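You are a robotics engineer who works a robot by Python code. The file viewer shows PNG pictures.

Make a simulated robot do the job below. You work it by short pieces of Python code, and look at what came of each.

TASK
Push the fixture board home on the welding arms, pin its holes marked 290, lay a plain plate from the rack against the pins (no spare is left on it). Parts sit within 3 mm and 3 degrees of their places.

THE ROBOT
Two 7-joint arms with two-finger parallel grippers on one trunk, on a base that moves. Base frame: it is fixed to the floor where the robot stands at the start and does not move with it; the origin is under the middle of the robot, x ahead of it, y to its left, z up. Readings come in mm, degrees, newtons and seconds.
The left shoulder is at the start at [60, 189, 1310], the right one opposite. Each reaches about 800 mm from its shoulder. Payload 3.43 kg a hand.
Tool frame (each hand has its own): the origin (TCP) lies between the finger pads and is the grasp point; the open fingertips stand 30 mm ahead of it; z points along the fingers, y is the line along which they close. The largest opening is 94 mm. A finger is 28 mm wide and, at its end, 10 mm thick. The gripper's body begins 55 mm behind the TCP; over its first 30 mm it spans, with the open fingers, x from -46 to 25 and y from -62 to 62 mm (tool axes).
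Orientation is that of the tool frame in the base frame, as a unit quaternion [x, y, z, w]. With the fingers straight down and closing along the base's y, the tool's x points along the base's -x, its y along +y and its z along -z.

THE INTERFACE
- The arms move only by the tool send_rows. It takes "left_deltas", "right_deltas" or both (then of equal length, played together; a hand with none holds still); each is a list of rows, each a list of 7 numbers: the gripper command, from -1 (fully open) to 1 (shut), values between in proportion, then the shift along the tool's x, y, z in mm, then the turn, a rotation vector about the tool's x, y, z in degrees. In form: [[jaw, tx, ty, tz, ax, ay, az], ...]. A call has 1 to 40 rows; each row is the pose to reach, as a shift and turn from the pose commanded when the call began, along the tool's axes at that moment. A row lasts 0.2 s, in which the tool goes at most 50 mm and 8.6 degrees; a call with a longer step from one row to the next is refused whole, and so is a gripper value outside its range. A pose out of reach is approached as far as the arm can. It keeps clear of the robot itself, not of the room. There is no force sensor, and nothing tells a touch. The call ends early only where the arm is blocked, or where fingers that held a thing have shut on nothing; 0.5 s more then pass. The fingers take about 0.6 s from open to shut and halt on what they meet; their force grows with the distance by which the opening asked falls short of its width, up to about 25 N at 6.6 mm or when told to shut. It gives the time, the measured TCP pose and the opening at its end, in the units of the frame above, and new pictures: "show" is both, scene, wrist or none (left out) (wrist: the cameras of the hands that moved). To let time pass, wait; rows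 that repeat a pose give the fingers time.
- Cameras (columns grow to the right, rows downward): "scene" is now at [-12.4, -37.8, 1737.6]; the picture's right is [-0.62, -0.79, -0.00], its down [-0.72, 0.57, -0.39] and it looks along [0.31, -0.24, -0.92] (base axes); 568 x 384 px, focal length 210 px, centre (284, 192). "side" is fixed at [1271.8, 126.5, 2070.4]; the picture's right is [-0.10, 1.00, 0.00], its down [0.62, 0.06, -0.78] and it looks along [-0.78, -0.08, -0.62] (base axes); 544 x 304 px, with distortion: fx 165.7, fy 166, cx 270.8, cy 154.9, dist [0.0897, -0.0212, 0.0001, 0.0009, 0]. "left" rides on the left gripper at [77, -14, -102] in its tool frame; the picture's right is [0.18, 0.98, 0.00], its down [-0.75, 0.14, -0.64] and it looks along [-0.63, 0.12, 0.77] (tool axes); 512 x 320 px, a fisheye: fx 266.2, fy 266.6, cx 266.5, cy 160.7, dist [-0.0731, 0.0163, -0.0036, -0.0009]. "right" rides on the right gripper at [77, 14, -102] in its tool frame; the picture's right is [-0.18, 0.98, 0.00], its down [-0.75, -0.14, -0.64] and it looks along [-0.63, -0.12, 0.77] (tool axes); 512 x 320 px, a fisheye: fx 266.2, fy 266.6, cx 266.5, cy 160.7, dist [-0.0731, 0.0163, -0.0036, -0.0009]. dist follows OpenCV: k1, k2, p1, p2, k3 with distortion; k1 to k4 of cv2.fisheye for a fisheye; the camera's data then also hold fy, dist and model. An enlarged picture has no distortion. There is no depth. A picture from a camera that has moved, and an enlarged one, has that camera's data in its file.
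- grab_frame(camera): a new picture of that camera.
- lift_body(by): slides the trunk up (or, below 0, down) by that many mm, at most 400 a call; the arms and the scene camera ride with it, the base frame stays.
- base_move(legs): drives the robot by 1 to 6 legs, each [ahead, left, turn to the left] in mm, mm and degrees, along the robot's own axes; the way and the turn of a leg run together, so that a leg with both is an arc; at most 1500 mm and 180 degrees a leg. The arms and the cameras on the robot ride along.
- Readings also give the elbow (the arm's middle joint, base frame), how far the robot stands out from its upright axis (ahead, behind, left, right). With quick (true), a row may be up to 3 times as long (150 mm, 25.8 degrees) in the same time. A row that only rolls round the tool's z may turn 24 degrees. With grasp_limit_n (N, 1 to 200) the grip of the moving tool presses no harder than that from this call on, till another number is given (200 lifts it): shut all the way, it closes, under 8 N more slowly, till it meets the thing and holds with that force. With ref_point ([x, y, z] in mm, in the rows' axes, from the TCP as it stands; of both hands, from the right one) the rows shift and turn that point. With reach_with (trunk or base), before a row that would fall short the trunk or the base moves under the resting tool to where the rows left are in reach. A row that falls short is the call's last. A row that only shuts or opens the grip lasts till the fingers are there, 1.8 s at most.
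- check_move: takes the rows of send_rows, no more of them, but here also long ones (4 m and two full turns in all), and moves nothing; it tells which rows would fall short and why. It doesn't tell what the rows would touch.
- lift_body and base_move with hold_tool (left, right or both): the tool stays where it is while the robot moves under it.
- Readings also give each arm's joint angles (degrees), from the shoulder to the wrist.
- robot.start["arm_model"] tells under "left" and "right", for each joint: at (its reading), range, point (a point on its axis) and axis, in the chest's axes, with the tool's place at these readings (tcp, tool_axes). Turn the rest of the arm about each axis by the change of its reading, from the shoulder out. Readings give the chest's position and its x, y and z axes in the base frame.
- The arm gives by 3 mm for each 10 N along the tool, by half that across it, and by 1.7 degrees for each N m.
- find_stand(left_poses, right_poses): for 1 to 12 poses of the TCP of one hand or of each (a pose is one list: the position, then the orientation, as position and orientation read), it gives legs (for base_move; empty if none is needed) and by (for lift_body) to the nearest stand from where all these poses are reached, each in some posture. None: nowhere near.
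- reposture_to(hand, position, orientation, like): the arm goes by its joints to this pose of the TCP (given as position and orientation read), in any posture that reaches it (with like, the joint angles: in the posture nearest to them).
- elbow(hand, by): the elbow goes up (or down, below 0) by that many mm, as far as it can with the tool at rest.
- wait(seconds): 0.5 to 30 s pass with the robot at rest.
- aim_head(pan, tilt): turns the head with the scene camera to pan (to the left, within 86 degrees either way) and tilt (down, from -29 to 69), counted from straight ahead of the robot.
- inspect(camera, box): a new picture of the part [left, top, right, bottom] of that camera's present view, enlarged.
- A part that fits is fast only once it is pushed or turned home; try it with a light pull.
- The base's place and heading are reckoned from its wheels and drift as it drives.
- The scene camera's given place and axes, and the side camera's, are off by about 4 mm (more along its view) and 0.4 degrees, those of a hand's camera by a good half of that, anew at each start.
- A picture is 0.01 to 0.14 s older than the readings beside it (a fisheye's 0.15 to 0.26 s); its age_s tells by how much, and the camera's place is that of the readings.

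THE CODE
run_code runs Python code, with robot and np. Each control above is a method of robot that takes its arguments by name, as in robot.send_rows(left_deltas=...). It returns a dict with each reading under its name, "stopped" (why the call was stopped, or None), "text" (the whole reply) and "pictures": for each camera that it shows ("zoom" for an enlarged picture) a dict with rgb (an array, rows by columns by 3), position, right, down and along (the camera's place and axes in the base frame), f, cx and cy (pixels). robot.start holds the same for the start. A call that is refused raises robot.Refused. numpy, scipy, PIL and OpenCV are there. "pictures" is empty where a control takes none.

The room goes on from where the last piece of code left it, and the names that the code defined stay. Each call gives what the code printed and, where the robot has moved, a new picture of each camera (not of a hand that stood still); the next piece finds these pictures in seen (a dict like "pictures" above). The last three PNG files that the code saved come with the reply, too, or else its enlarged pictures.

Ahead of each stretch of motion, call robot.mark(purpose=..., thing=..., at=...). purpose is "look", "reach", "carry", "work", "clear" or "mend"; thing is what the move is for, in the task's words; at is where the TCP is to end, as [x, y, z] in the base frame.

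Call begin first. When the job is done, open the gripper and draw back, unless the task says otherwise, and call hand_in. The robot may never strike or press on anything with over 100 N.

Request:
begin()

```text
The code runs in /workdir/runs/start0.
clock: 0.0
left_position: [413.3, -7.1, 1193.9]
left_orientation: [0.0, 1.0, 0.0, 0.001]
left_gripper_width: 94.0
left_joint angles: [-28.9, 26.9, 6.2, 102.0, 0.0, 44.9, 28.9]
left_elbow: [222.8, 99.3, 1563.4]
right_position: [264.6, -318.6, 1279.2]
right_orientation: [-0.001, 1.0, 0.0, 0.0]
right_gripper_width: 93.8
right_joint angles: [32.3, -9.9, 9.8, 128.4, 0.0, 51.7, -32.3]
right_elbow: [64.7, -192.1, 1623.6]
trunk travel left (down, up): [-882.0, 108.0]
robot x, y, heading: [2.9, 1.8, 0.2]
stands out: [468.0, 230.0, 277.0, 381.0]
chest position: [0.6, -0.7, 1311.0]
chest axes: [[1.0, 0.0, -0.0009], [0.0, 1.0, 0.0008], [0.0009, -0.0008, 1.0]]
head pan, tilt: [-38.3, 67.0]
at 0 s; pictures: scene, right, left, side
```

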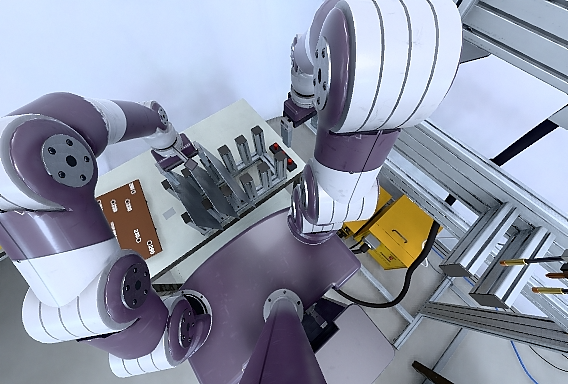

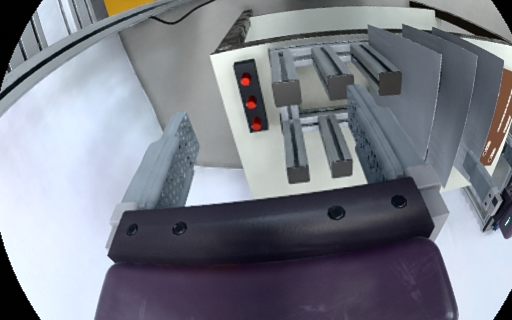

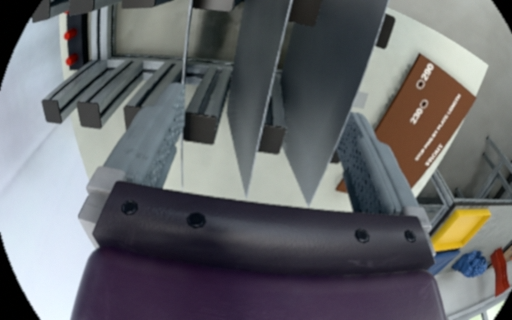

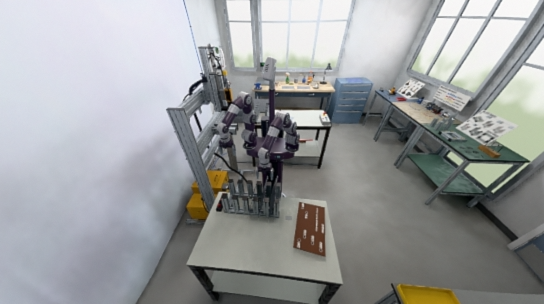

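```python
from PIL import Image
import cv2
print(robot.start.keys())
print(robot.start['arm_model'])
def save(p,name,s=1):
    im=Image.fromarray(p['rgb'])
    if s!=1: im=im.resize((int(im.width*s),int(im.height*s)),Image.LANCZOS)
    im.save(name)
def info(p): return {k:v for k,v in p.items() if k!='rgb'}
z1=robot.inspect(camera='side',box=[200,160,350,270])['pictures']['zoom'];print(info(z1),z1['rgb'].shape)
z2=robot.inspect(camera='side',box=[150,30,330,180])['pictures']['zoom']
z3=robot.inspect(camera='scene',box=[400,180,568,340])['pictures']['zoom']
for k,p in robot.start['pictures'].items(): print(k,info(p))
save(z1,'a.png');save(z2,'b.png');save(z3,'c.png')
```

```text
dict_keys(['stopped', 'text', 'clock', 'left_position', 'left_orientation', 'left_gripper_width', 'left_joint angles', 'left_elbow', 'right_position', 'right_orientation', 'right_gripper_width', 'right_joint angles', 'right_elbow', 'trunk travel left (down, up)', 'robot x, y, heading', 'stands out', 'chest position', 'chest axes', 'head pan, tilt', 'pictures', 'arm_model'])
{'left': {'at': [-28.89, 26.85, 6.18, 102.03, 0.0, 44.94, 28.88], 'range': [[-129.0, 129.0], [-18.0, 155.0], [-26.0, 95.0], [2.0, 147.0], [-164.0, 164.0], [-115.0, 55.0], [-172.0, 172.0]], 'point': [[58.9, 189.8, -99.7], [58.8, 189.9, 0.3], [121.5, 155.4, 142.0], [222.6, 99.6, 256.4], [297.7, 58.2, 219.7], [411.6, -4.7, 89.7], [411.6, -4.8, 19.7]], 'axis': [[-0.0009, 0.0008, 1.0], [0.4831, 0.8756, -0.0003], [0.4831, 0.8756, -0.0003], [0.4831, 0.8756, -0.0003], [-0.6192, 0.3418, 0.707], [0.4831, 0.8756, -0.0003], [-0.0009, 0.0008, 1.0]], 'slides': [False, False, False, False, False, False, False], 'tcp': [411.7, -4.9, -115.3], 'tool_axes': [[-1.0, 0.0, -0.0009], [0.0001, 1.0, -0.0008], [0.0009, -0.0008, -1.0]]}, 'right': {'at':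 [32.31, -9.94, 9.83, 128.39, -0.01, 51.72, -32.3], 'range': [[-129.0, 129.0], [-18.0, 155.0], [-26.0, 95.0], [2.0, 147.0], [-164.0, 164.0], [-115.0, 55.0], [-172.0, 172.0]], 'point': [[58.9, -187.9, -99.4], [58.8, -187.8, 0.6], [35.5, -173.0, 157.0], [64.4, -191.3, 315.8], [140.0, -239.1, 289.5], [262.2, -316.3, 175.8], [262.3, -316.4, 105.8]], 'axis': [[0.0009, -0.0008, -1.0], [0.5345, 0.8452, -0.0002], [0.5345, 0.8452, -0.0002], [0.5345, 0.8452, -0.0002], [0.6641, -0.4201, -0.6185], [0.5344, 0.8452, -0.0003], [0.0009, -0.001, -1.0]], 'slides': [False, False, False, False, False, False, False], 'tcp': [262.4, -316.5, -29.2], 'tool_axes': [[-1.0, 0.0, -0.0009], [0.0, 1.0, -0.001], [0.0009, -0.001, -1.0]]}}
{'position': array([1271.8,  126.5, 2070.4]), 'right': array([-0.0987,  0.9951,  0.    ]), 'down': array([ 0.6179,  0.0613, -0.7839]), 'along': array([-0.78  , -0.0774, -0.6209]), 'f': 480.5, 'cx': 260.5, 'cy': -14.5, 'age_s': 0.036} (307, 544, 3)
scene {'position': array([ -12.4,  -37.8, 1737.6]), 'right': array([-6.195e-01, -7.850e-01, -1.000e-04]), 'down': array([-0.7227,  0.5704, -0.3903]), 'along': array([ 0.3065, -0.2418, -0.9207]), 'f': 209.5, 'cx': 284.0, 'cy': 192.0, 'age_s': 0.016}
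right {'position': array([ 189.4, -303.1, 1380.4]), 'right': array([1.847e-01, 9.828e-01, 5.000e-04]), 'down': array([ 0.7542, -0.1421,  0.6413]), 'along': array([ 0.6303, -0.1181, -0.7673]), 'f': 266.2, 'cx': 266.5, 'cy': 160.7, 'fy': 266.6, 'dist': array([-0.0731,  0.0163, -0.0036, -0.0009]), 'model': 'fisheye', 'age_s': 0.184}
left {'position': array([ 336.3,  -22.4, 1294.5]), 'right': array([-0.1843,  0.9829,  0.0014]), 'down': array([0.7537, 0.1404, 0.6421]), 'along': array([ 0.6309,  0.1195, -0.7666]), 'f': 266.2, 'cx': 266.5, 'cy': 160.7, 'fy': 266.6, 'dist': array([-0.0731,  0.0163, -0.0036, -0.0009]), 'model': 'fisheye', 'age_s': 0.191}
side {'position': array([1271.8,  126.5, 2070.4]), 'right': array([-0.0987,  0.9951,  0.    ]), 'down': array([ 0.6179,  0.0613, -0.7839]), 'along': array([-0.78  , -0.0774, -0.6209]), 'f': 165.7, 'cx': 270.8, 'cy': 154.9, 'fy': 166.0, 'dist': array([ 0.0897, -0.0212,  0.0001,  0.0009,  0.    ]), 'model': 'radial', 'age_s': 0.036}
at 0 s; pictures: a.png, b.png, c.png
```

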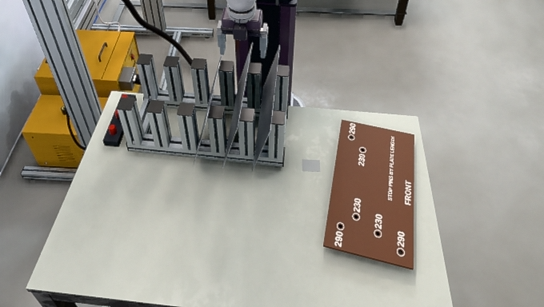

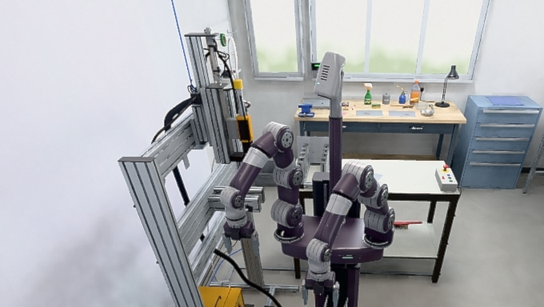

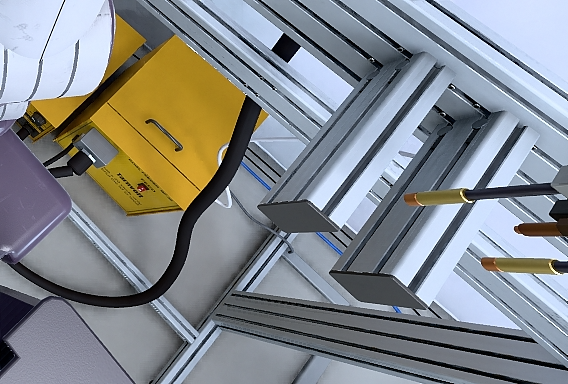

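```python
z1=robot.inspect(camera='side',box=[280,195,340,262])['pictures']['zoom'];print(info(z1),z1['rgb'].shape)
z2=robot.inspect(camera='side',box=[210,170,290,225])['pictures']['zoom']
z3=robot.inspect(camera='scene',box=[80,160,200,270])['pictures']['zoom']
save(z1,'a.png',2);save(z2,'b.png',2);save(z3,'c.png',2)
```

```text
{'position': array([1271.8,  126.5, 2070.4]), 'right': array([-0.0987,  0.9951,  0.    ]), 'down': array([ 0.6179,  0.0613, -0.7839]), 'along': array([-0.78  , -0.0774, -0.6209]), 'f': 791.3, 'cx': 88.8, 'cy': -187.5, 'age_s': 0.036} (307, 544, 3)
at 0 s; pictures: a.png, b.png, c.png
```

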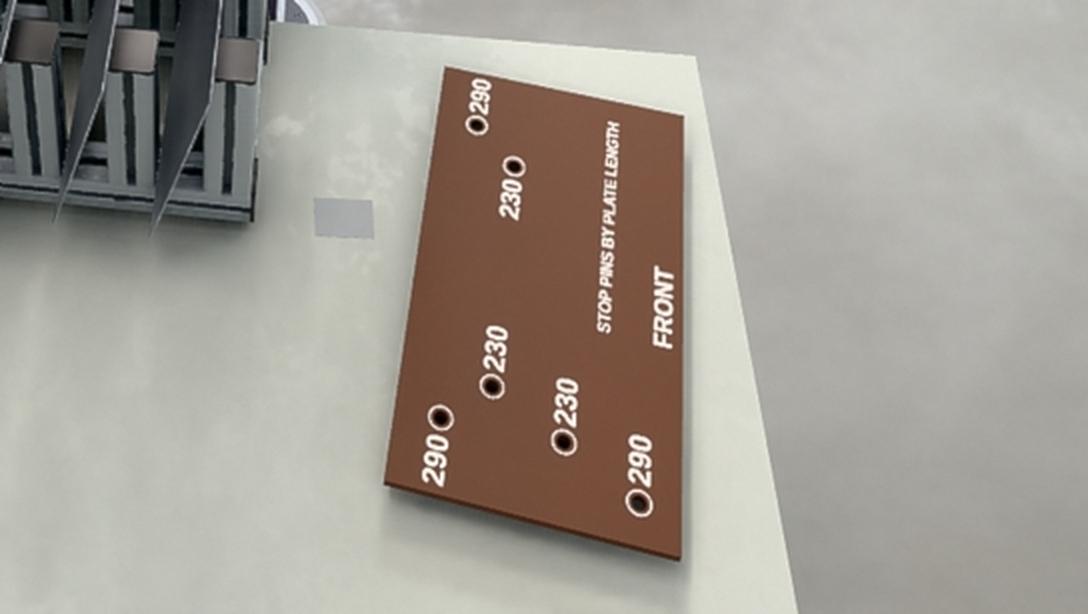

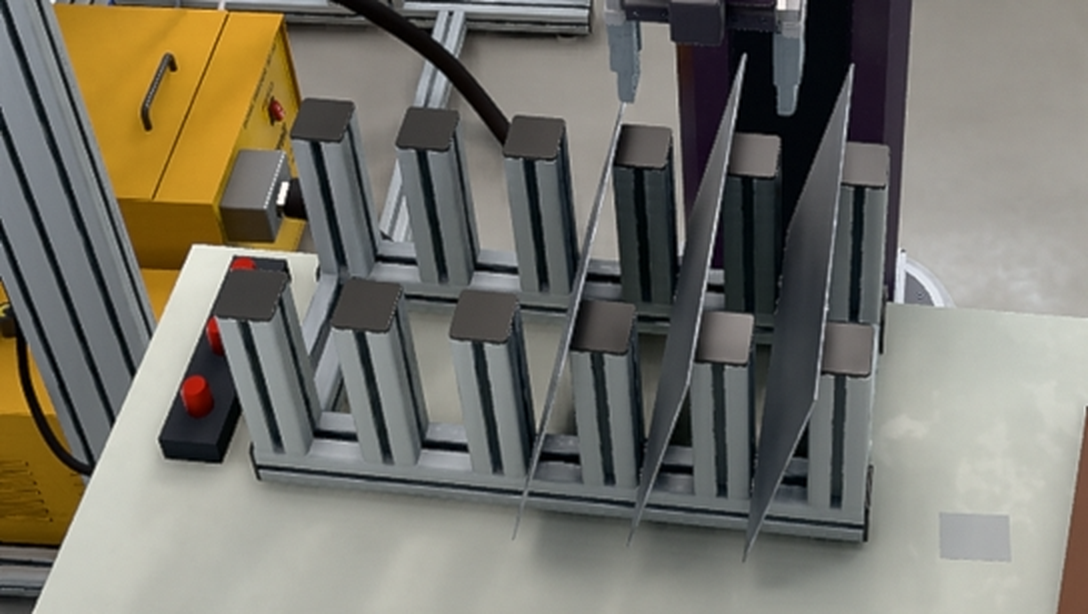

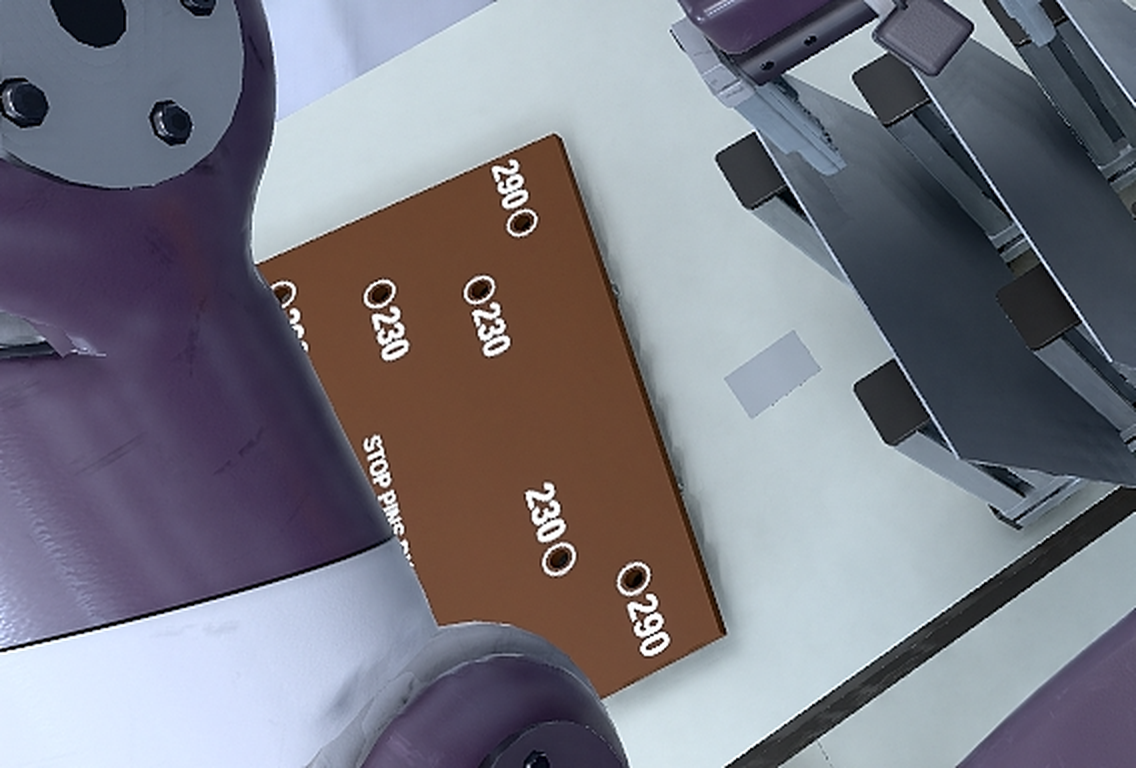

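```python
from scipy.spatial.transform import Rotation as Rot
def ray(p,u,v):
    f=p['f'];fy=p.get('fy',f)
    K=np.array([[f,0,p['cx']],[0,fy,p['cy']],[0,0,1.]])
    pt=np.array([[[u,v]]],float)
    m=p.get('model')
    if m=='fisheye': x,y=cv2.fisheye.undistortPoints(pt,K,np.array(p['dist'],float))[0,0]
    elif m=='radial': x,y=cv2.undistortPoints(pt,K,np.array(p['dist'],float))[0,0]
    else: x,y=(u-p['cx'])/f,(v-p['cy'])/fy
    d=x*np.array(p['right'])+y*np.array(p['down'])+np.array(p['along'])
    return np.array(p['position'],float),d/np.linalg.norm(d)
def onz(p,u,v,z):
    o,d=ray(p,u,v); return o+d*(z-o[2])/d[2]
def tri(*obs):
    A=np.zeros((3,3));b=np.zeros(3);R=[]
    for p,u,v in obs:
        o,d=ray(p,u,v);M=np.eye(3)-np.outer(d,d);A+=M;b+=M@o;R.append((o,M))
    X=np.linalg.solve(A,b)
    return X.round(1),[round(float(np.linalg.norm(M@(X-o))),1) for o,M in R]
def proj(p,X):
    X=np.atleast_2d(np.array(X,float))-np.array(p['position'])
    C=np.stack([X@np.array(p['right']),X@np.array(p['down']),X@np.array(p['along'])],1)
    f=p['f'];fy=p.get('fy',f)
    K=np.array([[f,0,p['cx']],[0,fy,p['cy']],[0,0,1.]])
    m=p.get('model')
    if m=='fisheye': uv=cv2.fisheye.projectPoints(C[None],np.zeros(3),np.zeros(3),K,np.array(p['dist'],float))[0][0]
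    elif m=='radial': uv=cv2.projectPoints(C,np.zeros(3),np.zeros(3),K,np.array(p['dist'],float))[0][:,0]
    else: uv=C[:,:2]/C[:,2:]*[f,fy]+[p['cx'],p['cy']]
    return uv
def Z(cam,box): return robot.inspect(camera=cam,box=[int(round(b)) for b in box])['pictures']['zoom']
sb,sr,cb=z1,z2,z3
for n,a,b in [('290a',(477,124),(633,579)),('230a',(514,166),(559,559)),('230b',(492,386),(479,290)),('290b',(440,417),(521,222)),('230c',(564,441),(380,294)),('c1',(445,67),(722,632)),('c2',(385,483),(555,134))]:
    print(n,tri((sb,a[0]/2,a[1]/2),(cb,b[0]/2,b[1]/2)))
for n,a,b in [('t1',(314,198),(820,368)),('t2',(373,200),(751,417)),('t3',(374,238),(725,379)),('t4',(315,235),(794,331))]:
    print(n,tri((sb,a[0]/2,a[1]/2),(cb,b[0]/2,b[1]/2)))
S0=robot.start['pictures']
c_rack=Z('scene',[155,115,310,240]); c_arms0=Z('scene',[430,190,568,320])
r_pins=Z('right',[215,45,305,145]); l_board=Z('left',[330,40,490,200])
save(c_rack,'a.png',2);save(r_pins,'b.png',2);save(l_board,'c.png',2)
robot.mark(purpose='look',thing='welding arms',at=[264.6,-318.6,1279.2])
r=robot.aim_head(pan=-86,tilt=40);print(r['text'])
```

```text
290a (array([438.5, 305.4, 872.1]), [0.8, 0.8])
230a (array([476.6, 334.9, 871.4]), [0.8, 0.8])
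230b (array([668.1, 305.9, 871.3]), [0.6, 0.6])
290b (array([695.8, 266. , 872.1]), [0.4, 0.4])
230c (array([704.2, 356.2, 871.4]), [0.9, 0.9])
c1 (array([379.8, 279.4, 869.4]), [1.3, 1.3])
c2 (array([745.7, 224.8, 868.3]), [0.8, 0.8])
t1 (array([505. , 167.4, 841.9]), [0.6, 0.6])
t2 (array([502.4, 217. , 842.3]), [1.4, 1.4])
t3 (array([536.6, 218.7, 840.7]), [0.7, 0.7])
t4 (array([538.7, 169.3, 840.8]), [0.7, 0.7])
clock: 1.6
left_position: [413.6, -7.4, 1194.1]
left_orientation: [0.0, 1.0, 0.0, 0.0]
left_gripper_width: 94.0
left_joint angles: [-28.9, 26.9, 6.1, 101.9, 0.0, 45.1, 28.9]
left_elbow: [222.8, 99.3, 1563.4]
right_position: [264.9, -319.0, 1279.3]
right_orientation: [-0.001, 1.0, 0.001, 0.0]
right_gripper_width: 93.8
right_joint angles: [32.4, -9.8, 9.8, 128.2, 0.0, 51.8, -32.4]
right_elbow: [64.7, -192.1, 1623.6]
trunk travel left (down, up): [-882.0, 108.0]
robot x, y, heading: [2.9, 1.8, 0.2]
stands out: [468.0, 230.0, 277.0, 381.0]
chest position: [0.6, -0.8, 1311.0]
chest axes: [[1.0, 0.0, -0.0009], [0.0, 1.0, 0.0008], [0.0009, -0.0008, 1.0]]
head pan, tilt: [-86.0, 40.1]
at 2 s; pictures: scene, side, a.png, b.png, c.png
```

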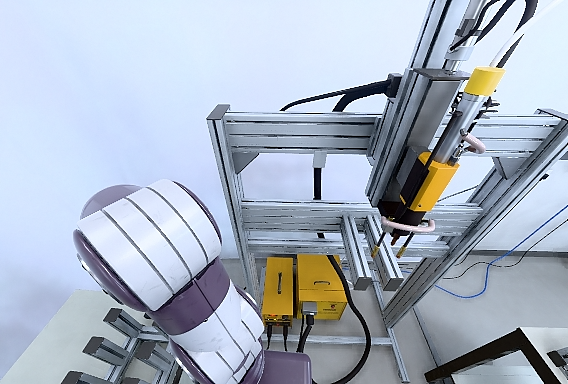

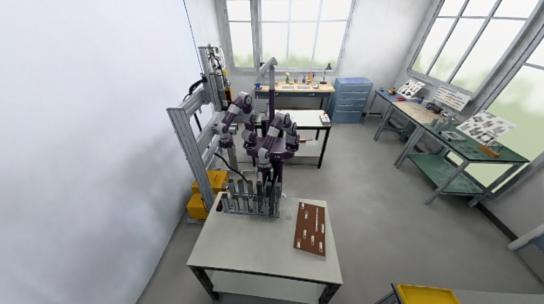

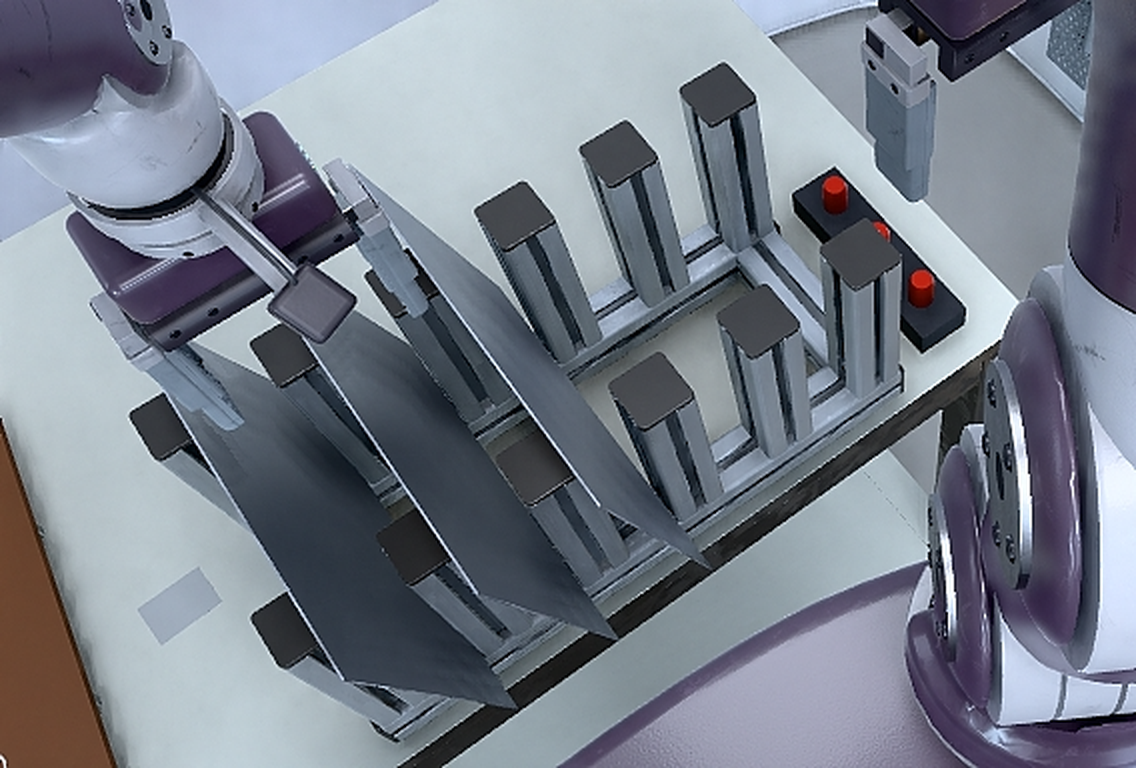

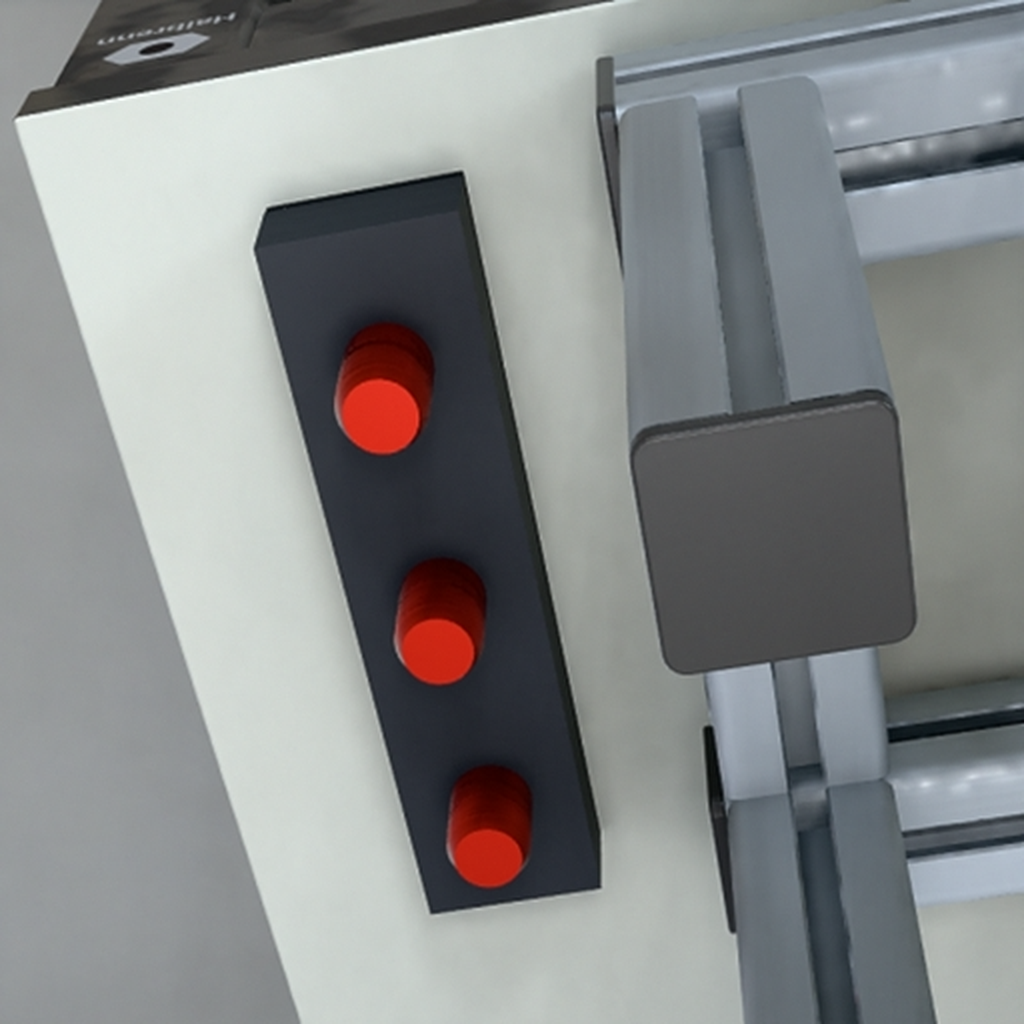

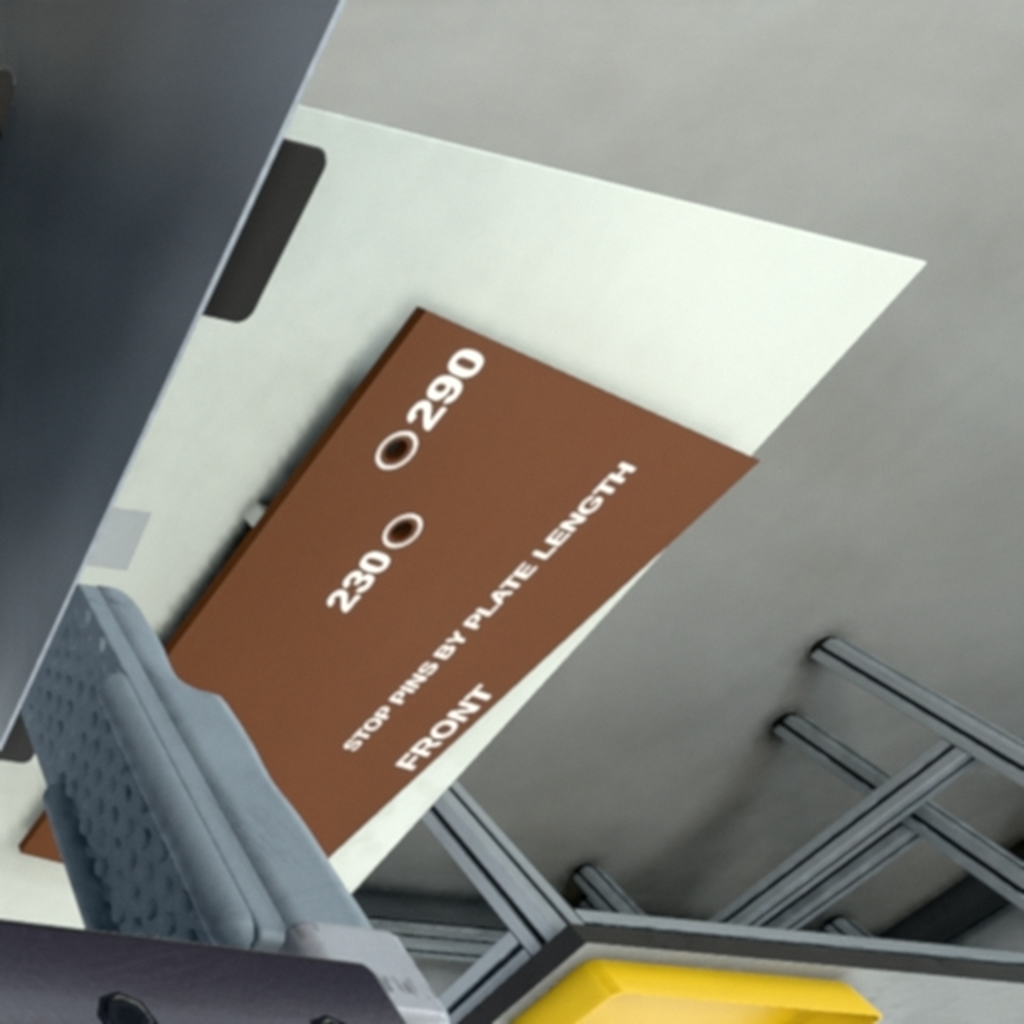

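```python
S1=seen['scene']
c_arms1=Z('scene',[320,190,450,300]); s_arms=Z('side',[195,105,250,150]); 
save(c_arms0,'a.png',2);save(c_arms1,'b.png',2);save(s_arms,'c.png',2)
print(info(c_arms0),info(c_arms1),info(s_arms))
```

```text
{'position': array([ -12.4,  -37.8, 1737.6]), 'right': array([-6.195e-01, -7.850e-01, -1.000e-04]), 'down': array([-0.7227,  0.5704, -0.3903]), 'along': array([ 0.3065, -0.2418, -0.9207]), 'f': 618.7, 'cx': -270.9, 'cy': 5.9, 'age_s': 0.016} {'position': array([ -52.4,  -87.2, 1772.2]), 'right': array([-9.975e-01, -7.040e-02,  8.000e-04]), 'down': array([-0.046 ,  0.6431, -0.7644]), 'along': array([ 0.0533, -0.7626, -0.6447]), 'f': 731.2, 'cx': -68.6, 'cy': 7.0, 'age_s': 0.036} {'position': array([1271.8,  126.5, 2070.4]), 'right': array([-0.0987,  0.9951,  0.    ]), 'down': array([ 0.6179,  0.0613, -0.7839]), 'along': array([-0.78  , -0.0774, -0.6209]), 'f': 1141.6, 'cx': 600.1, 'cy': 340.2, 'age_s': 0.024}
at 2 s; pictures: a.png, b.png, c.png
```

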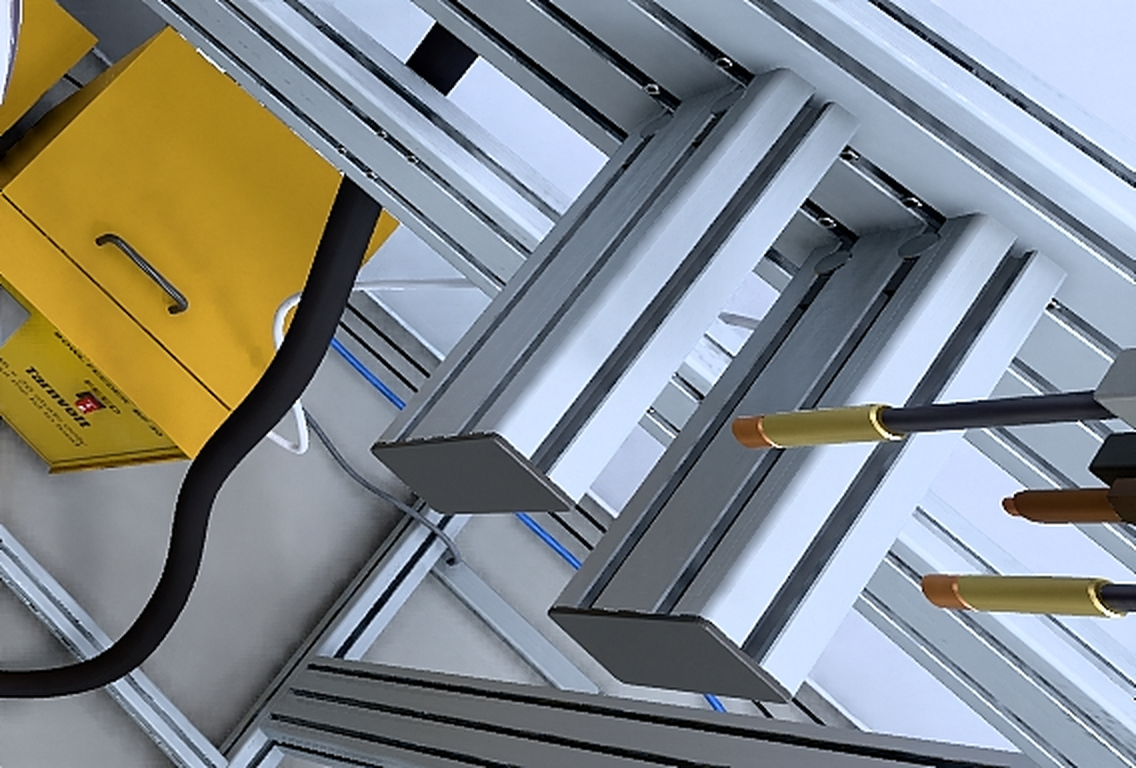

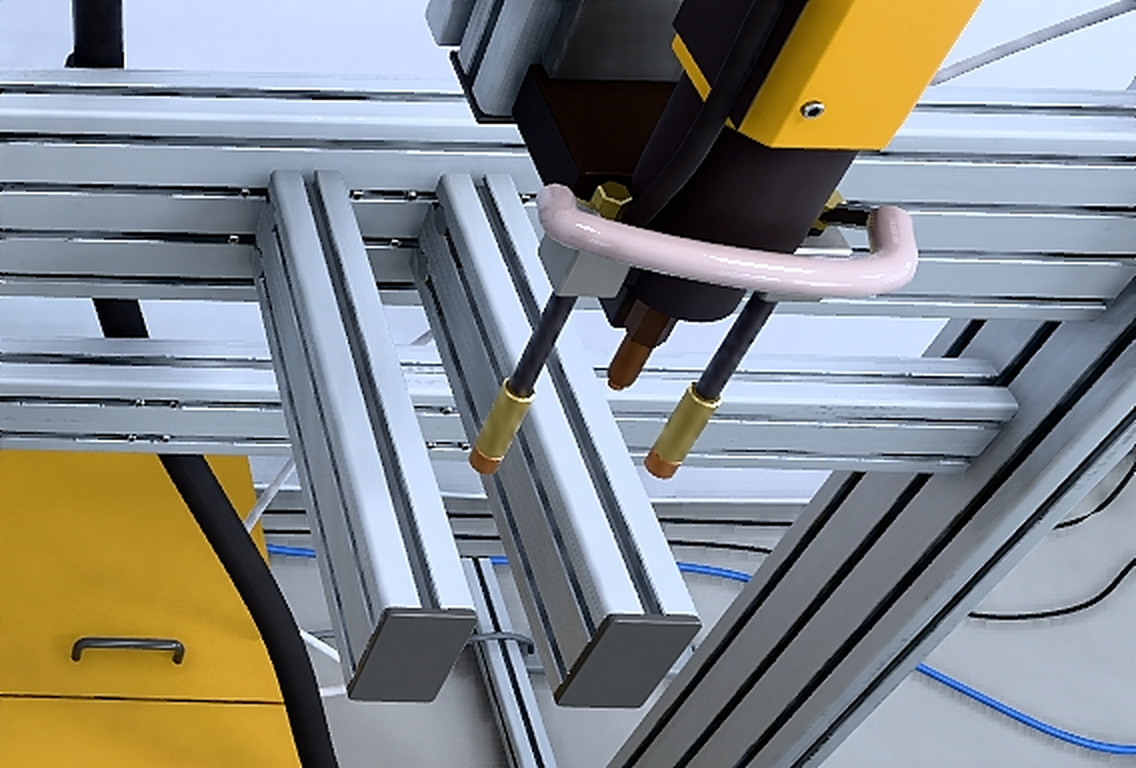

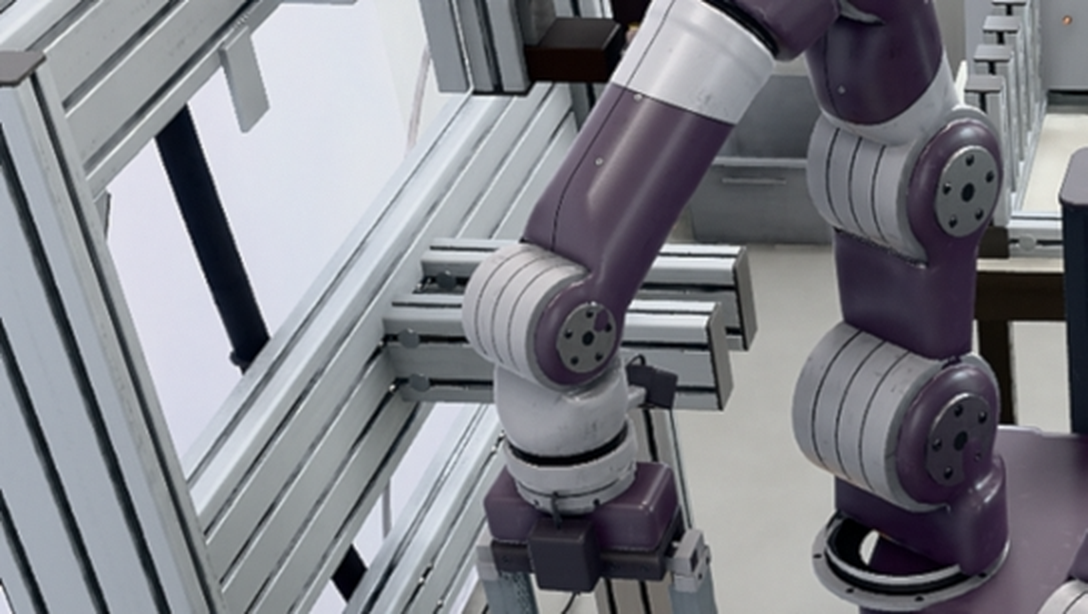

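```python
def T2(*obs): return tri(*[(p,u/2-.25,v/2-.25) for p,u,v in obs])
print('A top +x',T2((c_arms1,385,609),(s_arms,712,319),(c_arms0,494,435)))
print('A top -x',T2((c_arms1,477,611),(s_arms,721,302),(c_arms0,577,510)))
print('A bot +x',T2((c_arms1,347,698),(s_arms,724,410),(c_arms0,371,451)))
print('B top +x',T2((c_arms1,607,615),(s_arms,738,261),(c_arms0,705,620)))
print('B top -x',T2((c_arms1,702,618),(s_arms,746,246),(c_arms0,795,703)))
print('B bot +x',T2((c_arms1,553,705),(s_arms,748,350),(c_arms0,549,611)))
print('A back +x',T2((c_arms1,270,171),(s_arms,384,311),(c_arms0,780,65)))
print('B back +x',T2((c_arms1,440,175),(s_arms,422,255),(c_arms0,976,211)))
print('tip1',T2((c_arms1,483,466),(c_arms0,738,432)))
print('tip2',T2((c_arms1,658,470),(c_arms0,928,590)))
print('tip0',T2((c_arms1,617,385),(c_arms0,1006,505)))
print('plates')
for n,a,b in [('P3 top near',(851,66),(341,679)),('P3 top far',(816,398),(158,352)),('P2 top near',(744,55),(466,593)),('P1 top near',(625,98),(598,505))]:
    print(n,T2((sr,*a),(c_rack,*b)))
print('pins',T2((sr,195,384),(c_rack,834,185),(r_pins,489,858)),T2((c_rack,922,279),(r_pins,380,416)),T2((c_rack,877,231),(r_pins,439,651)))
for u,v,a,b in [(250,293,717,93),(370,305,618,153),(485,315,514,215),(322,119,860,255),(427,129,757,320),(534,137,651,390)]:
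    print('post',T2((sr,u,v),(c_rack,a,b)))
r_pl=Z('right',[330,10,512,200]); l_pl=Z('left',[150,0,400,220]); s_back=Z('side',[255,95,340,175])
save(r_pl,'a.png',2);save(l_pl,'b.png',2);save(s_back,'c.png',2)
```

```text
A top +x (array([-250.2, -406.8, 1188.2]), [2.5, 0.2, 2.4])
A top -x (array([-291.8, -412.5, 1180.4]), [3.1, 0.9, 2.4])
A bot +x (array([-253.5, -409.4, 1103.6]), [2.7, 0.3, 2.6])
B top +x (array([-341.4, -409.8, 1190.2]), [2.7, 0.2, 2.6])
B top -x (array([-385.3, -416.3, 1180.8]), [2.6, 0.7, 2.2])
B bot +x (array([-345.8, -413.1, 1105.2]), [2.2, 0.1, 2.3])
A back +x (array([-239.4, -664.6, 1184.6]), [1.6, 2.9, 3.0])
B back +x (array([-333. , -669.1, 1183.7]), [1.5, 3.3, 3.3])
tip1 (array([-286.2, -446.8, 1237.9]), [1.3, 1.3])
tip2 (array([-357.1, -448.5, 1239.8]), [1.6, 1.6])
tip0 (array([-322.7, -448.9, 1294.4]), [1.3, 1.3])
plates
P3 top near (array([ 292.8,   83.9, 1075.3]), [0.3, 0.3])
P3 top far (array([ 557. ,   79.2, 1043. ]), [0.9, 0.9])
P2 top near (array([ 291.8,    6.3, 1078. ]), [1.9, 1.9])
P1 top near (array([ 308.2,  -80.5, 1040.1]), [3.1, 3.1])
pins (array([ 487.8, -380.3,  896.3]), [0.3, 2.1, 2.2]) (array([ 380.9, -381.9,  891.2]), [2.4, 2.4]) (array([ 434.4, -380.8,  894.5]), [2.2, 2.2])
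post (array([ 509.4, -305.7, 1038.7]), [0.5, 0.5])
post (array([ 510. , -224.6, 1037.7]), [1.0, 1.0])
post (array([ 510.9, -145.4, 1038.1]), [0.5, 0.5])
post (array([ 349.1, -303.3, 1037.6]), [0.5, 0.5])
post (array([ 351.3, -223.7, 1037.8]), [0.3, 0.3])
post (array([ 351.6, -144.1, 1038.2]), [0.1, 0.1])
at 2 s; pictures: a.png, b.png, c.png
```

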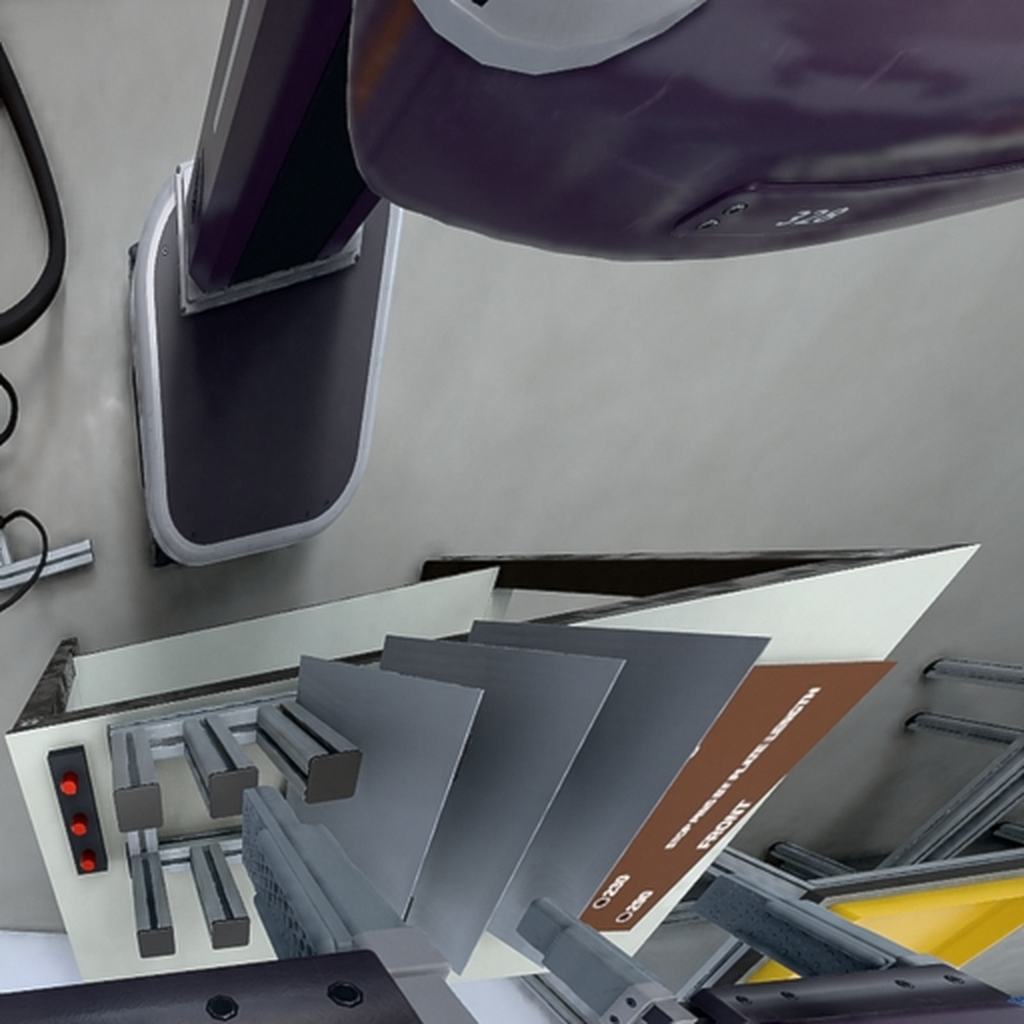

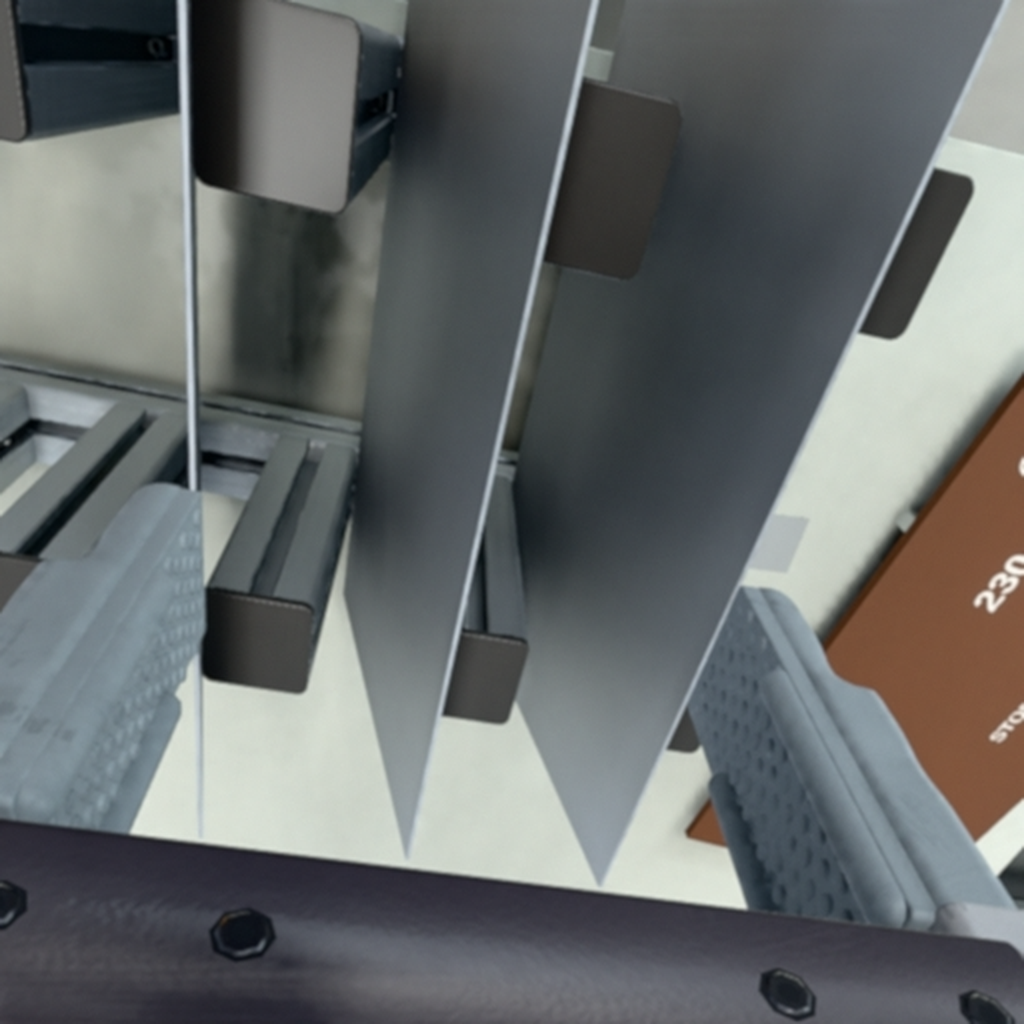

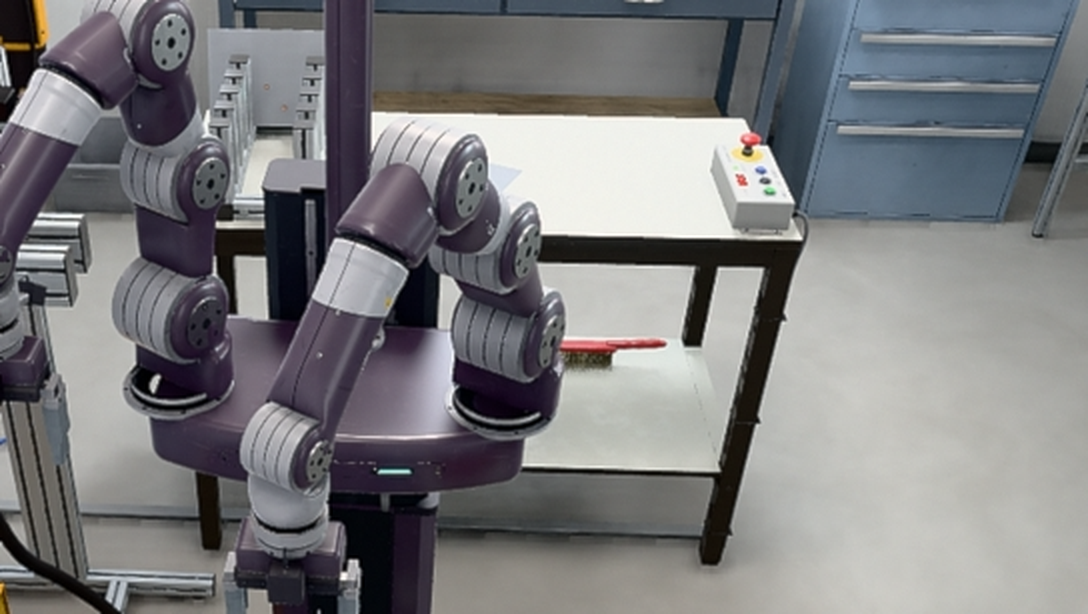

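```python
def O2(p,u,v,z): return onz(p,u/2-.25,v/2-.25,z).round(1)
print('corner near-front',T2((sb,684,116),(l_board,760,461),(r_pl,897,660)))
print('corner near-back',T2((sb,445,67),(l_board,422,307),(cb,722,632)))
C=[O2(sb,u,v,871.5) for u,v in [(445,67),(385,482),(680,555),(684,116)]];print(C,[np.linalg.norm(C[i]-C[i-1]) for i in range(4)])
H=[O2(sb,u,v,871.5) for u,v in [(477,124),(440,417),(639,502)]];print(H)
ex=(C[1]-C[0]+C[2]-C[3]);ex/=np.linalg.norm(ex);ey=np.cross([0,0,1],ex);cen=np.mean(C,0);print(cen,np.degrees(np.arctan2(ex[1],ex[0])))
for h in H: print(((h-cen)@ex).round(1),((h-cen)@ey).round(1))
print('table corner near-left',T2((sb,695,56),(l_board,927,262),(r_pl,980,545)))
print('table left edge',O2(sb,695,56,841),O2(sb,798,612,841))
print('table corner near-right',T2((sr,192,244),(r_pins,16,120),(r_pl,7,735)))
print('runner',O2(l_board,245,519,841),O2(l_board,258,502,841),O2(cb,683,487,841),O2(cb,617,291,841))
for n,a,b,c in [('P3 top near',(851,66),(341,679),(771,638)),('P2 top near',(744,55),(466,593),(626,660)),('P1 top near',None,(598,505),(483,689)),('P3 bot near',None,(519,710),(473,621)),('P2 bot near',None,(618,641),(386,636)),('P1 bot near',None,(714,573),(301,656))]:
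    print(n,T2(*([(sr,*a)] if a else []),(c_rack,*b),(r_pl,*c)))
for n,a,b in [('P3 top far',(816,398),(601,886)),('P2 top far',(689,385),(408,860))]:
    print(n,T2((sr,*a),(l_pl,*b)))
l_run=Z('left',[355,85,405,135]); s_b2=Z('side',[290,235,335,262]); l_fr=Z('left',[410,60,500,180])
save(l_run,'a.png',2);save(s_b2,'b.png',2);save(l_fr,'c.png',2)
```

```text
corner near-front (array([412.9, 485.3, 871.8]), [1.7, 2.8, 3.7])
corner near-back (array([379.3, 278.6, 868.6]), [2.0, 1.9, 1.2])
[array([380.4, 280. , 871.5]), array([745.9, 225. , 871.5]), array([774.6, 430.5, 871.5]), array([411.3, 486.9, 871.5])] [np.float64(209.19469400536906), np.float64(369.61500240114714), np.float64(207.49443366027919), np.float64(367.6518053811242)]
[array([437.4, 305.9, 871.5]), array([695. , 266.1, 871.5]), array([741.7, 406.4, 871.5])]
[578.05 355.6  871.5 ] -8.690622502755273
-131.5 -70.4
129.1 -70.8
154.1 74.9
table corner near-left (array([325.5, 513.2, 843.4]), [2.1, 4.5, 4.9])
table left edge [322.4 516.  841. ] [791.5 515.  841. ]
table corner near-right (array([ 324.2, -447.9,  846.9]), [1.6, 0.5, 2.1])
runner [496.3 268.4 841. ] [485.8 270.2 841. ] [488.8 269.  841. ] [636.  246.9 841. ]
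P3 top near (array([ 294.9,   83.6, 1075.7]), [1.2, 2.2, 3.0])
P2 top near (array([ 292.9,    5.5, 1076.7]), [1.9, 2.8, 2.5])
P1 top near (array([ 294.8,  -75.4, 1072.8]), [1.9, 1.9])
P3 bot near (array([294.9,  37.8, 877.1]), [3.8, 3.8])
P2 bot near (array([293.1, -41.3, 876.3]), [3.1, 3.1])
P1 bot near (array([ 294.3, -121.6,  874.2]), [4.4, 4.4])
P3 top far (array([ 580.9,   80.4, 1076.7]), [1.4, 1.4])
P2 top far (array([5.791e+02, 8.000e-01, 1.077e+03]), [1.9, 1.9])
at 2 s; pictures: a.png, b.png, c.png
```

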